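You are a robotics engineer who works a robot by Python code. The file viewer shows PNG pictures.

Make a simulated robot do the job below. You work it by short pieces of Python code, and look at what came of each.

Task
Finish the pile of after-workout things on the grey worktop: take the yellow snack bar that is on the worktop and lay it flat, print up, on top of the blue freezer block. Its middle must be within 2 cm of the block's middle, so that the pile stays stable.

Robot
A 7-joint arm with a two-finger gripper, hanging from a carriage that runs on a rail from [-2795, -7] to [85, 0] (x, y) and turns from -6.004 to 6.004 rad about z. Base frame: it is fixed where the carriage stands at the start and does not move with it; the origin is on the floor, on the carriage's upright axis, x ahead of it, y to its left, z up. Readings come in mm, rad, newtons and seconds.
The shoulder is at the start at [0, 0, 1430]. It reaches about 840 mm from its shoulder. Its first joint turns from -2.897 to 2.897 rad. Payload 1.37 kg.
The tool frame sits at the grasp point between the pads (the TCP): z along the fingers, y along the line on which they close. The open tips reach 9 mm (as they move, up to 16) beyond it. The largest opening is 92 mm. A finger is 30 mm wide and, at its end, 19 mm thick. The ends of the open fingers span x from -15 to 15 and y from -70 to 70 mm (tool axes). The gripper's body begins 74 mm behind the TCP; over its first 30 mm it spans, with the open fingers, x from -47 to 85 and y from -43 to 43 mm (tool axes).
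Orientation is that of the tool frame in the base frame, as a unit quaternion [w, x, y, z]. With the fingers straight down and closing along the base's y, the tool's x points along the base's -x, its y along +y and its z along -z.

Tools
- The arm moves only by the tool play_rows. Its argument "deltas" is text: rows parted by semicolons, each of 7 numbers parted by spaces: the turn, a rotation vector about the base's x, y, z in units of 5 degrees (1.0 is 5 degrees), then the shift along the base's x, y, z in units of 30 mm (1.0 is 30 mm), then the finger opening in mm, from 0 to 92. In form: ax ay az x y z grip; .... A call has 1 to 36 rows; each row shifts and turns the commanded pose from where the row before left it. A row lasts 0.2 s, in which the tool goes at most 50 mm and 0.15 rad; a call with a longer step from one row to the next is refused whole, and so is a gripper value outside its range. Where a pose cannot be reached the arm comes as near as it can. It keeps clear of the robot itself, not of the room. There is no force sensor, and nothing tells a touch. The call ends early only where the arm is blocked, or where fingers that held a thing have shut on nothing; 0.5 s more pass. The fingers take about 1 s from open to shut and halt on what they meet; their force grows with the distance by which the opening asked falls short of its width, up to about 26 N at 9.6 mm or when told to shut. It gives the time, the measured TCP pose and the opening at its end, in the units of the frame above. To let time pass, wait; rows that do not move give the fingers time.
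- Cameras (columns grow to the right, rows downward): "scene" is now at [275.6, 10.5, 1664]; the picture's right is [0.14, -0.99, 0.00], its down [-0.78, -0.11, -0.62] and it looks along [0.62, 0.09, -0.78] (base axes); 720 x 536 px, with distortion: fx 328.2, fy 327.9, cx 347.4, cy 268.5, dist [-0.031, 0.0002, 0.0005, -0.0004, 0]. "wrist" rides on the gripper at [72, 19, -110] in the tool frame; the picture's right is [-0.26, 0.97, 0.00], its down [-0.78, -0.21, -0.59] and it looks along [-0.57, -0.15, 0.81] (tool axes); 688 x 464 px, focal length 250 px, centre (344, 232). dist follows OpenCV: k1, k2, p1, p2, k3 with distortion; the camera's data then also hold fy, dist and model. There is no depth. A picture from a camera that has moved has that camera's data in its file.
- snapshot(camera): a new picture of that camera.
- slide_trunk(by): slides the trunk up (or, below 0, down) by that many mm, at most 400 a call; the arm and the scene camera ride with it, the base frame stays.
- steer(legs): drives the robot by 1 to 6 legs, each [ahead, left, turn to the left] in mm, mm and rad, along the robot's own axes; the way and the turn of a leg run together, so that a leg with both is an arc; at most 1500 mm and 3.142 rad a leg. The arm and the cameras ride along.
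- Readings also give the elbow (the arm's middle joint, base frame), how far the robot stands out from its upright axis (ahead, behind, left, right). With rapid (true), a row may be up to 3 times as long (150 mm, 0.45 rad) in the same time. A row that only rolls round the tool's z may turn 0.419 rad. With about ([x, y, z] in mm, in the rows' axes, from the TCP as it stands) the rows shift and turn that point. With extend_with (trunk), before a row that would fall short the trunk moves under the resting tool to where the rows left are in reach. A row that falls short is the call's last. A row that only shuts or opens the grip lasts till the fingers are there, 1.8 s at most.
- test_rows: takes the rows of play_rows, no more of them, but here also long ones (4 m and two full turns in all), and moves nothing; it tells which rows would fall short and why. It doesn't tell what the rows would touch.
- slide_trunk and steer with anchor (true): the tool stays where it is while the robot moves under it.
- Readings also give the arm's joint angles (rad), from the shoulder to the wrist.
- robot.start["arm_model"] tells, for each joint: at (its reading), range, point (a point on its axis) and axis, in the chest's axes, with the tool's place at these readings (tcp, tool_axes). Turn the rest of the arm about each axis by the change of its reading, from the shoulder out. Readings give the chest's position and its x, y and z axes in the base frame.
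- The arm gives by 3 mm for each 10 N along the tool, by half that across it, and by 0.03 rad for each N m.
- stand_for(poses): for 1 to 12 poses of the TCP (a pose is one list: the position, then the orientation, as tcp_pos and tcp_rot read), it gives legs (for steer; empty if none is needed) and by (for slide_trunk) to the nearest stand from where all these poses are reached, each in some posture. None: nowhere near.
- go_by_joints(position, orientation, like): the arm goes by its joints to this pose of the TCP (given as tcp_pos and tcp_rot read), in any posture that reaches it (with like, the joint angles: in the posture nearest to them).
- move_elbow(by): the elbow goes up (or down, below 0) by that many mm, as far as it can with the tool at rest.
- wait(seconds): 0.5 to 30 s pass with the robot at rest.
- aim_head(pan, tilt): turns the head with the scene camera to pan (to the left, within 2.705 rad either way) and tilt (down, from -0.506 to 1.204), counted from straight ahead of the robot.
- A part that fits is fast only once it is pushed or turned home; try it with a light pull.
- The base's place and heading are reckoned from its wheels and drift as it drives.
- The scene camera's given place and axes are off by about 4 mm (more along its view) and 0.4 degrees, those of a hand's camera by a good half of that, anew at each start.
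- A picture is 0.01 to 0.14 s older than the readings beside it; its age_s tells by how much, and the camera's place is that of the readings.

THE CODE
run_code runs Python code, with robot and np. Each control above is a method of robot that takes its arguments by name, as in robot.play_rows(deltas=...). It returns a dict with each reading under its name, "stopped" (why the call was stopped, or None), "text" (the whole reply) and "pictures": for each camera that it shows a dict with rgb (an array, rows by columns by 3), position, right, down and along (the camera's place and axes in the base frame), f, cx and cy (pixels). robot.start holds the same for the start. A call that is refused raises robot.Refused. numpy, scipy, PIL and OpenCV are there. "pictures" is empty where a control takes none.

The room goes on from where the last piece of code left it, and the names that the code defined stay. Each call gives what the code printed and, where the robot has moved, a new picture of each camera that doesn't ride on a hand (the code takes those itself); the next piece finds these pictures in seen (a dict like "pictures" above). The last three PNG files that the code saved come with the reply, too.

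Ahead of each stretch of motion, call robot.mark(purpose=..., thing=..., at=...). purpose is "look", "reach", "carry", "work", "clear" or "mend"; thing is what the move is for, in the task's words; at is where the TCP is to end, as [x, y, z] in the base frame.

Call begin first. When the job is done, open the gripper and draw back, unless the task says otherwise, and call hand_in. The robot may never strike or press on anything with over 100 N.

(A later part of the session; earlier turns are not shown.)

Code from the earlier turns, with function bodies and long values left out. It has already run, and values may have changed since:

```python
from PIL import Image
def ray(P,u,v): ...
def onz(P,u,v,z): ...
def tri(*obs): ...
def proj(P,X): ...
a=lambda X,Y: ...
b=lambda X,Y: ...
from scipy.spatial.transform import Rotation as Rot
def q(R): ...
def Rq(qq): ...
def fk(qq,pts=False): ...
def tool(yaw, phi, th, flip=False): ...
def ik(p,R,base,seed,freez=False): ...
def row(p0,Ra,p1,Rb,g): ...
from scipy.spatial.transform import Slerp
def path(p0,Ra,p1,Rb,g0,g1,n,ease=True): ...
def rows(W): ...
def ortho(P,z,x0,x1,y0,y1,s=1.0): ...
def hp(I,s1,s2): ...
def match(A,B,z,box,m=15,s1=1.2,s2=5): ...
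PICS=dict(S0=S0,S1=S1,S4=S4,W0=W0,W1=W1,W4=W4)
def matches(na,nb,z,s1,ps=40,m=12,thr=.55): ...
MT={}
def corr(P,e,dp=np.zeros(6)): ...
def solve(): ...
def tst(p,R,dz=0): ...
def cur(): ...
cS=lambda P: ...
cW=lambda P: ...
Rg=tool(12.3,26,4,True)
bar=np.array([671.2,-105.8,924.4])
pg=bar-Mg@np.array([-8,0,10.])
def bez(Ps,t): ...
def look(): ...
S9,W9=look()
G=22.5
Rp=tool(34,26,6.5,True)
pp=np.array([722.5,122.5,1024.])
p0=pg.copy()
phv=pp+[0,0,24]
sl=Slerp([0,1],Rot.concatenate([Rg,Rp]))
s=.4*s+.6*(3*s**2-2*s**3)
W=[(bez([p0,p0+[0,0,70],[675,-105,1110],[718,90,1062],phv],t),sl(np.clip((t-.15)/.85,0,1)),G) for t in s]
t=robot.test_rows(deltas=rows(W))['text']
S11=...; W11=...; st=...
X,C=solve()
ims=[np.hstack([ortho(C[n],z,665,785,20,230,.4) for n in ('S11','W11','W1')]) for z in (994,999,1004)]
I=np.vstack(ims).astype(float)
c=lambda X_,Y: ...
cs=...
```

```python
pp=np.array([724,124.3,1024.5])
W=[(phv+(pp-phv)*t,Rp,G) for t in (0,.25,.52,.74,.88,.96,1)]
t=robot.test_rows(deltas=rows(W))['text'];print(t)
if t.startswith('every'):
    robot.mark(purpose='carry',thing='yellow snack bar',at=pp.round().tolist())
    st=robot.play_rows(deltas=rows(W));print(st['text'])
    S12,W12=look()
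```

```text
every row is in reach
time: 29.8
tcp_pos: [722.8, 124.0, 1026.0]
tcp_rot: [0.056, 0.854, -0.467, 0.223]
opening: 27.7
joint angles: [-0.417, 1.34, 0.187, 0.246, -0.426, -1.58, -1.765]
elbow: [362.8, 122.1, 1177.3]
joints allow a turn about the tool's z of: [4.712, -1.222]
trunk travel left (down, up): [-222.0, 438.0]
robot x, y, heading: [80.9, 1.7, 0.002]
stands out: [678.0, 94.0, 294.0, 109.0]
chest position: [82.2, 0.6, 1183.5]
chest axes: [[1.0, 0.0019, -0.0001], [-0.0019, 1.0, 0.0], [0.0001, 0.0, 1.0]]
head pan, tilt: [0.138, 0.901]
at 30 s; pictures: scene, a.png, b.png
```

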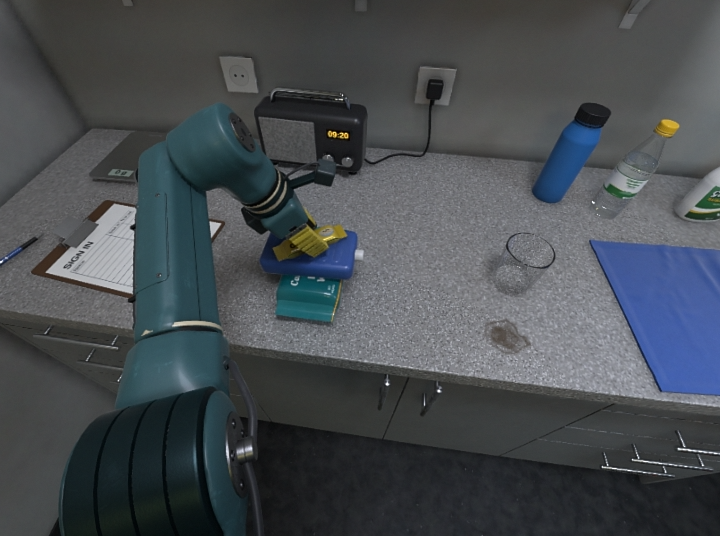

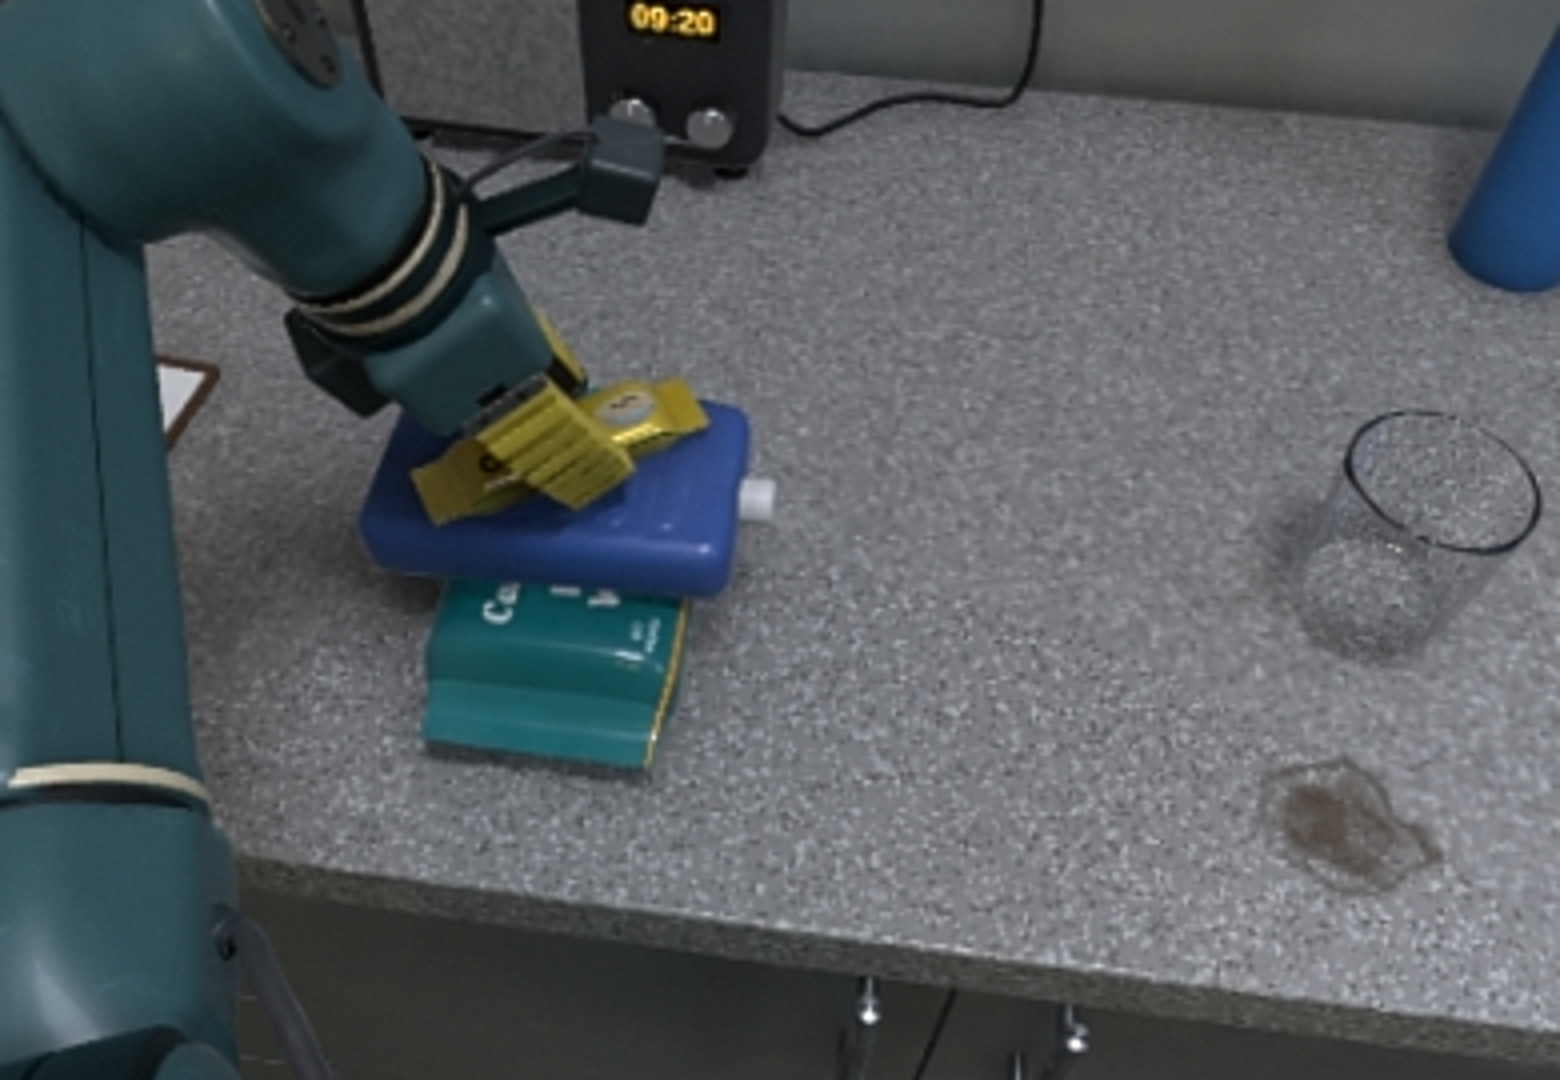

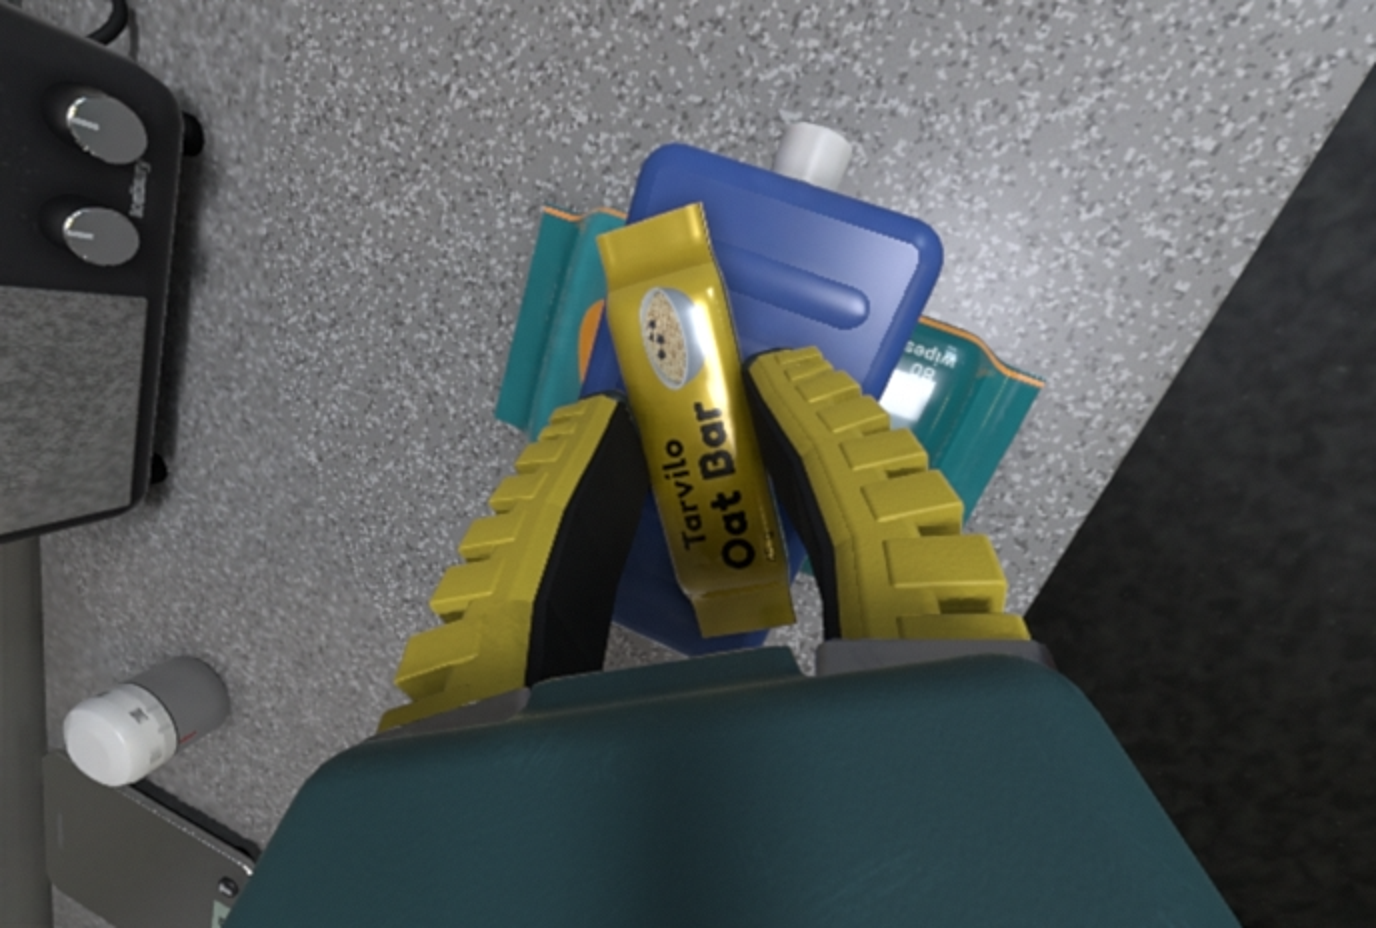

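```python
pe=np.array([640,185,1135.])
W=[(pp,Rp,G),(pp,Rp,48)]
s=np.linspace(0,1,9)[1:];s=.4*s+.6*(3*s**2-2*s**3)
W+=[(bez([pp,pp-70*Rp.as_matrix()[:,2],pe],t),Rp,48+min(1,max(0,t-.1)*1.3)*42) for t in s]
t=robot.test_rows(deltas=rows(W))['text'];print(t)
if t.startswith('every'):
    robot.mark(purpose='clear',thing='yellow snack bar',at=pe.tolist())
    st=robot.play_rows(deltas=rows(W));print(st['text'])
    S13,W13=look()
    Image.fromarray(np.vstack([np.hstack([ortho(P,z,660,790,20,230,.3) for P in (cS(S13),cW(W13))]) for z in (996,1011)])).save('c.png')
```

```text
every row is in reach
time: 32.3
tcp_pos: [639.0, 185.1, 1135.8]
tcp_rot: [0.056, 0.855, -0.466, 0.222]
opening: 90.2
joint angles: [-0.576, 1.192, 0.546, 0.387, -0.487, -1.96, -1.791]
elbow: [327.8, 159.4, 1185.9]
joints allow a turn about the tool's z of: [4.712, -1.222]
trunk travel left (down, up): [-222.0, 438.0]
robot x, y, heading: [80.9, 1.7, 0.002]
stands out: [623.0, 94.0, 351.0, 109.0]
chest position: [82.4, 0.5, 1183.5]
chest axes: [[1.0, 0.0018, 0.0], [-0.0018, 1.0, -0.0001], [0.0, 0.0001, 1.0]]
head pan, tilt: [0.138, 0.901]
at 32 s; pictures: scene, a.png, b.png, c.png
```

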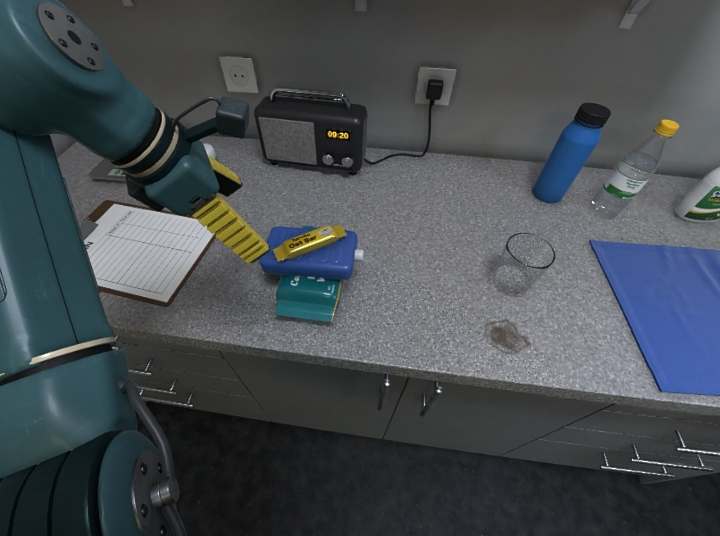

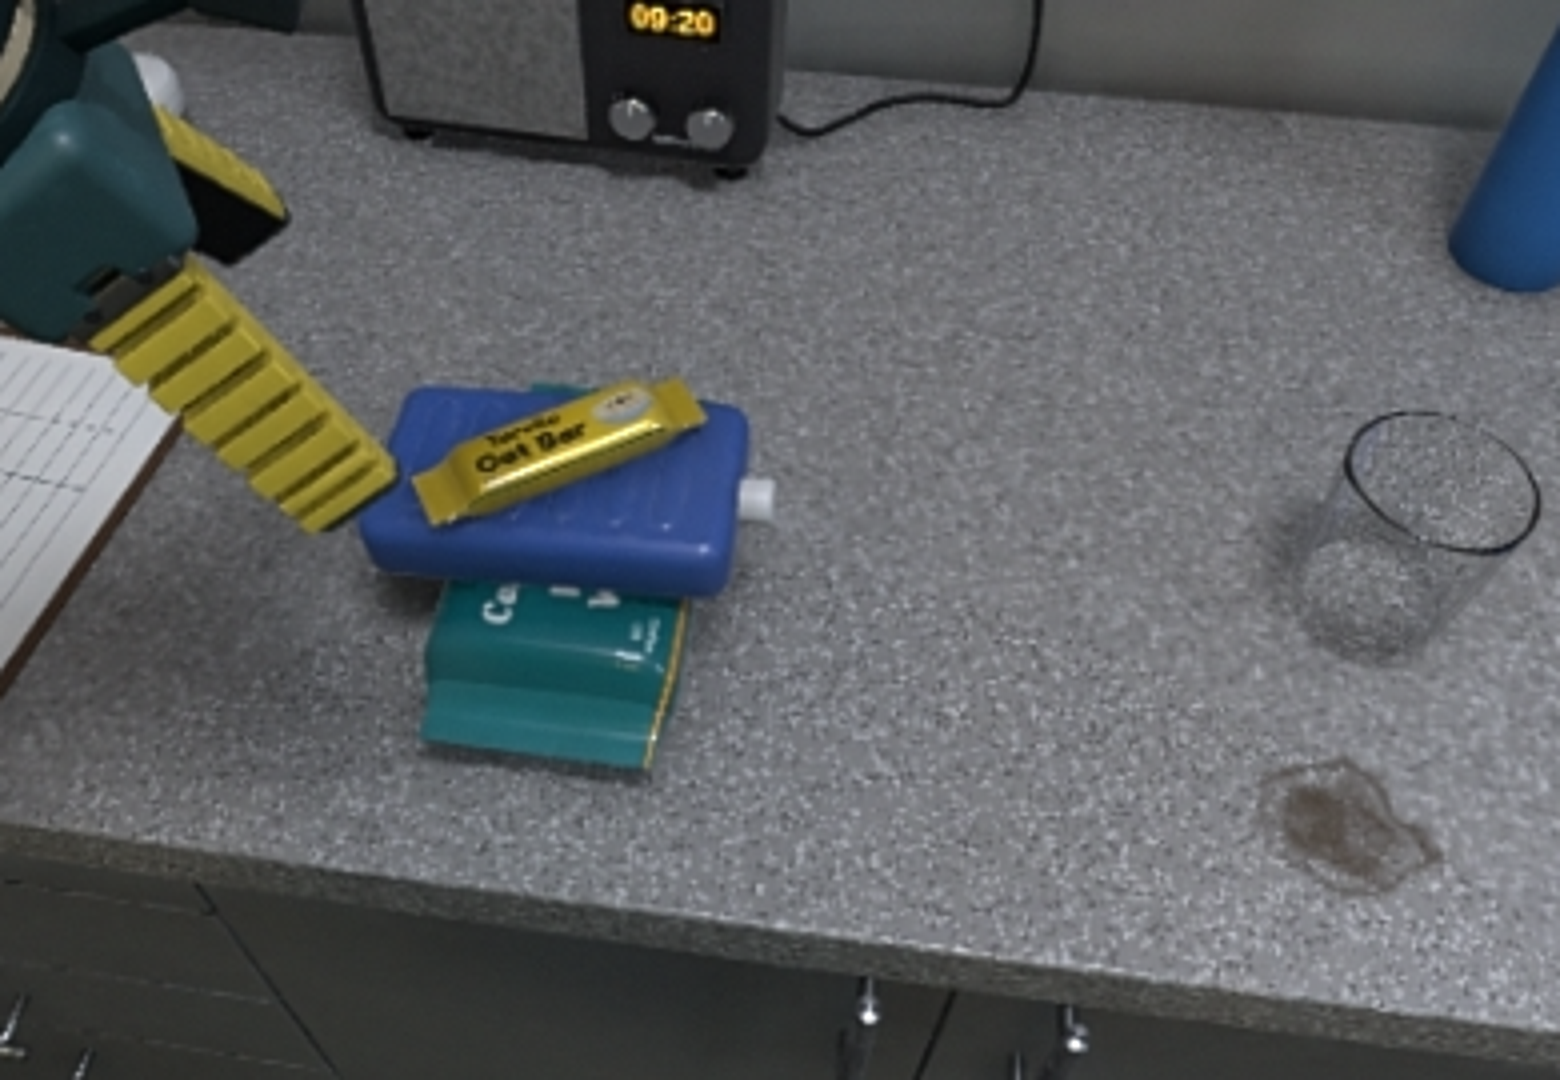

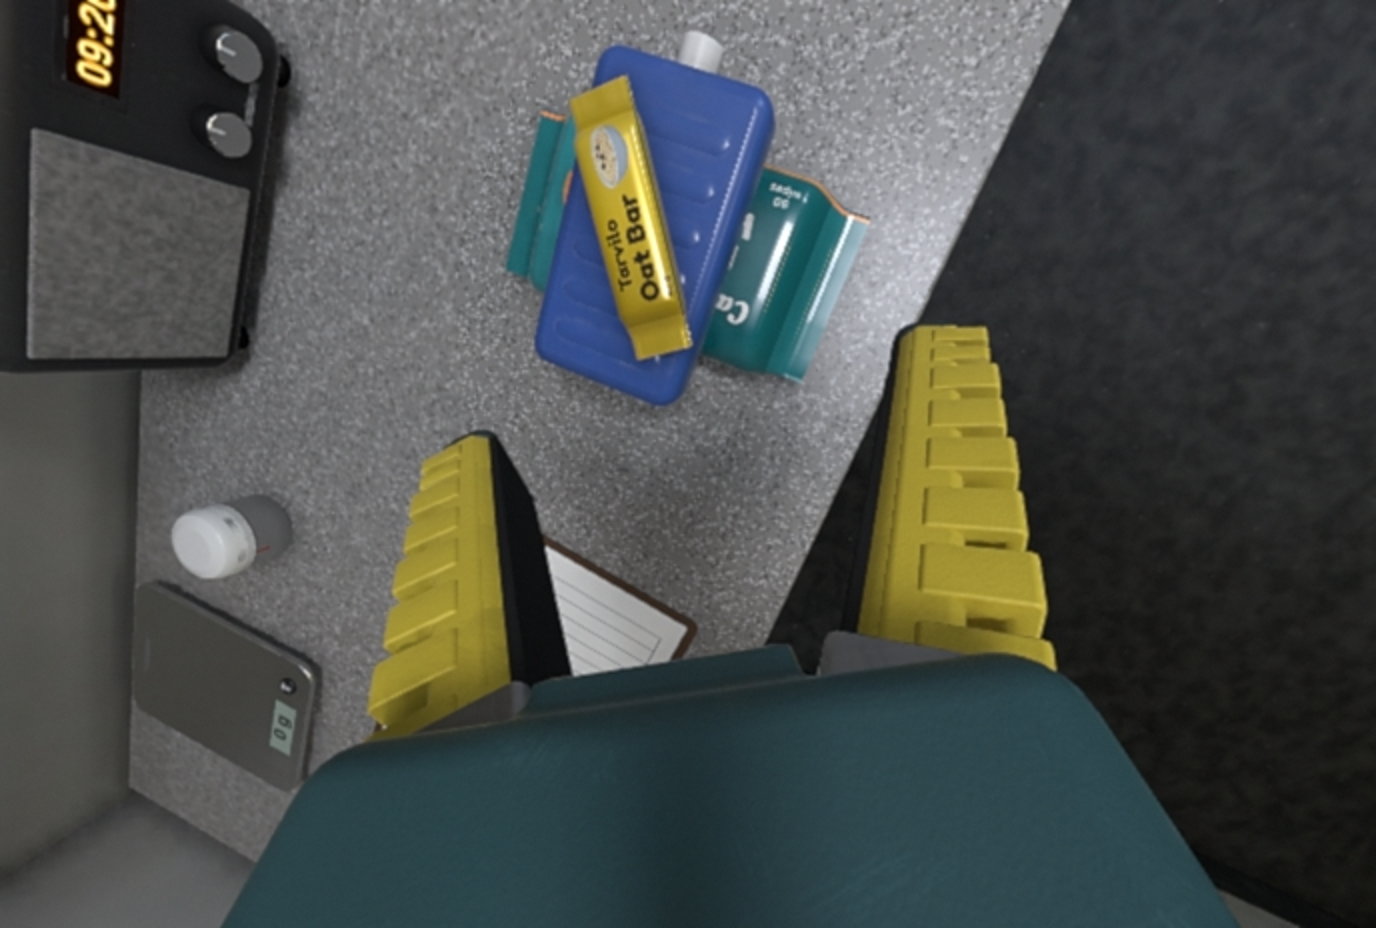

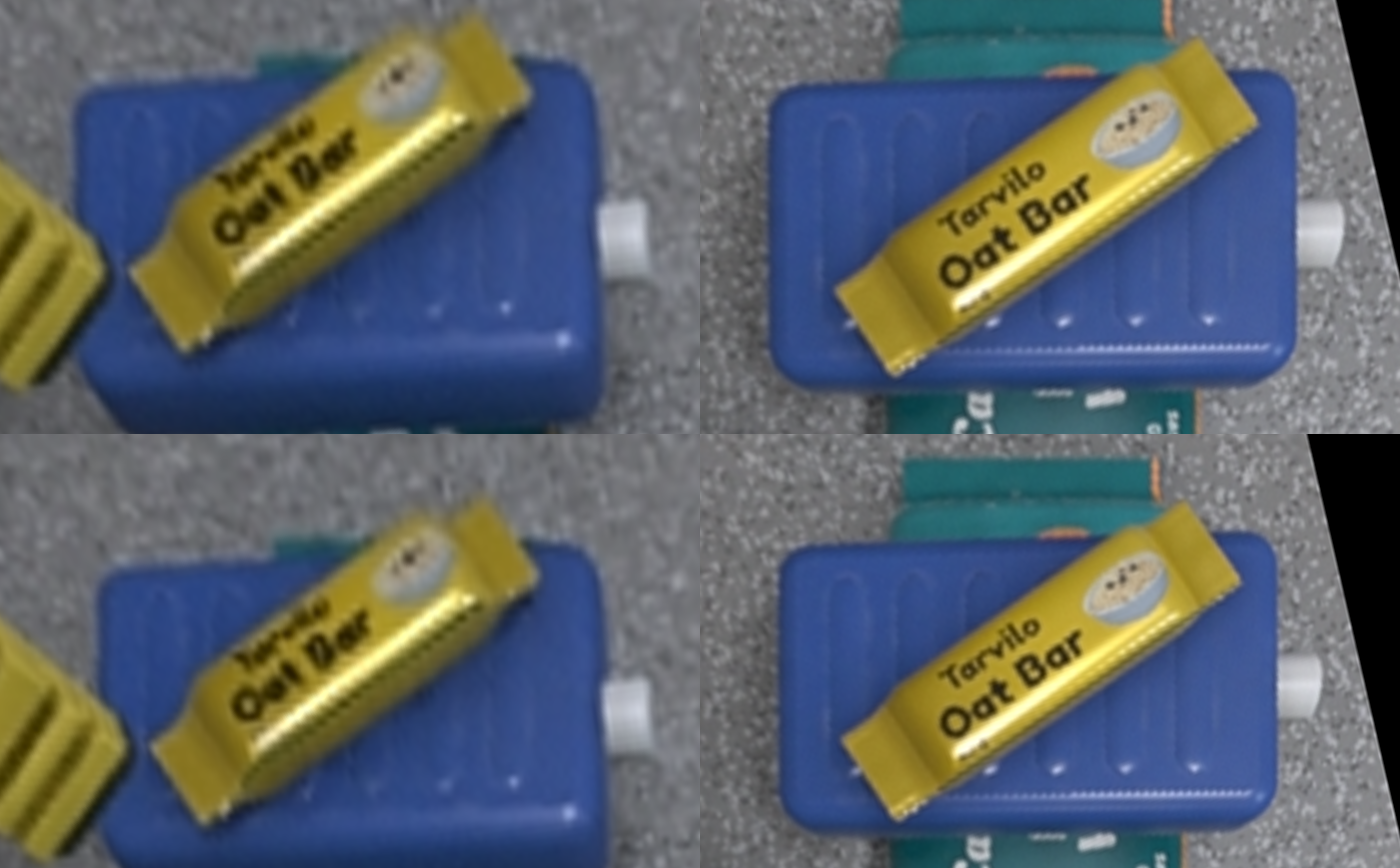

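Request:
hand_in()

```text
Handed in.
```

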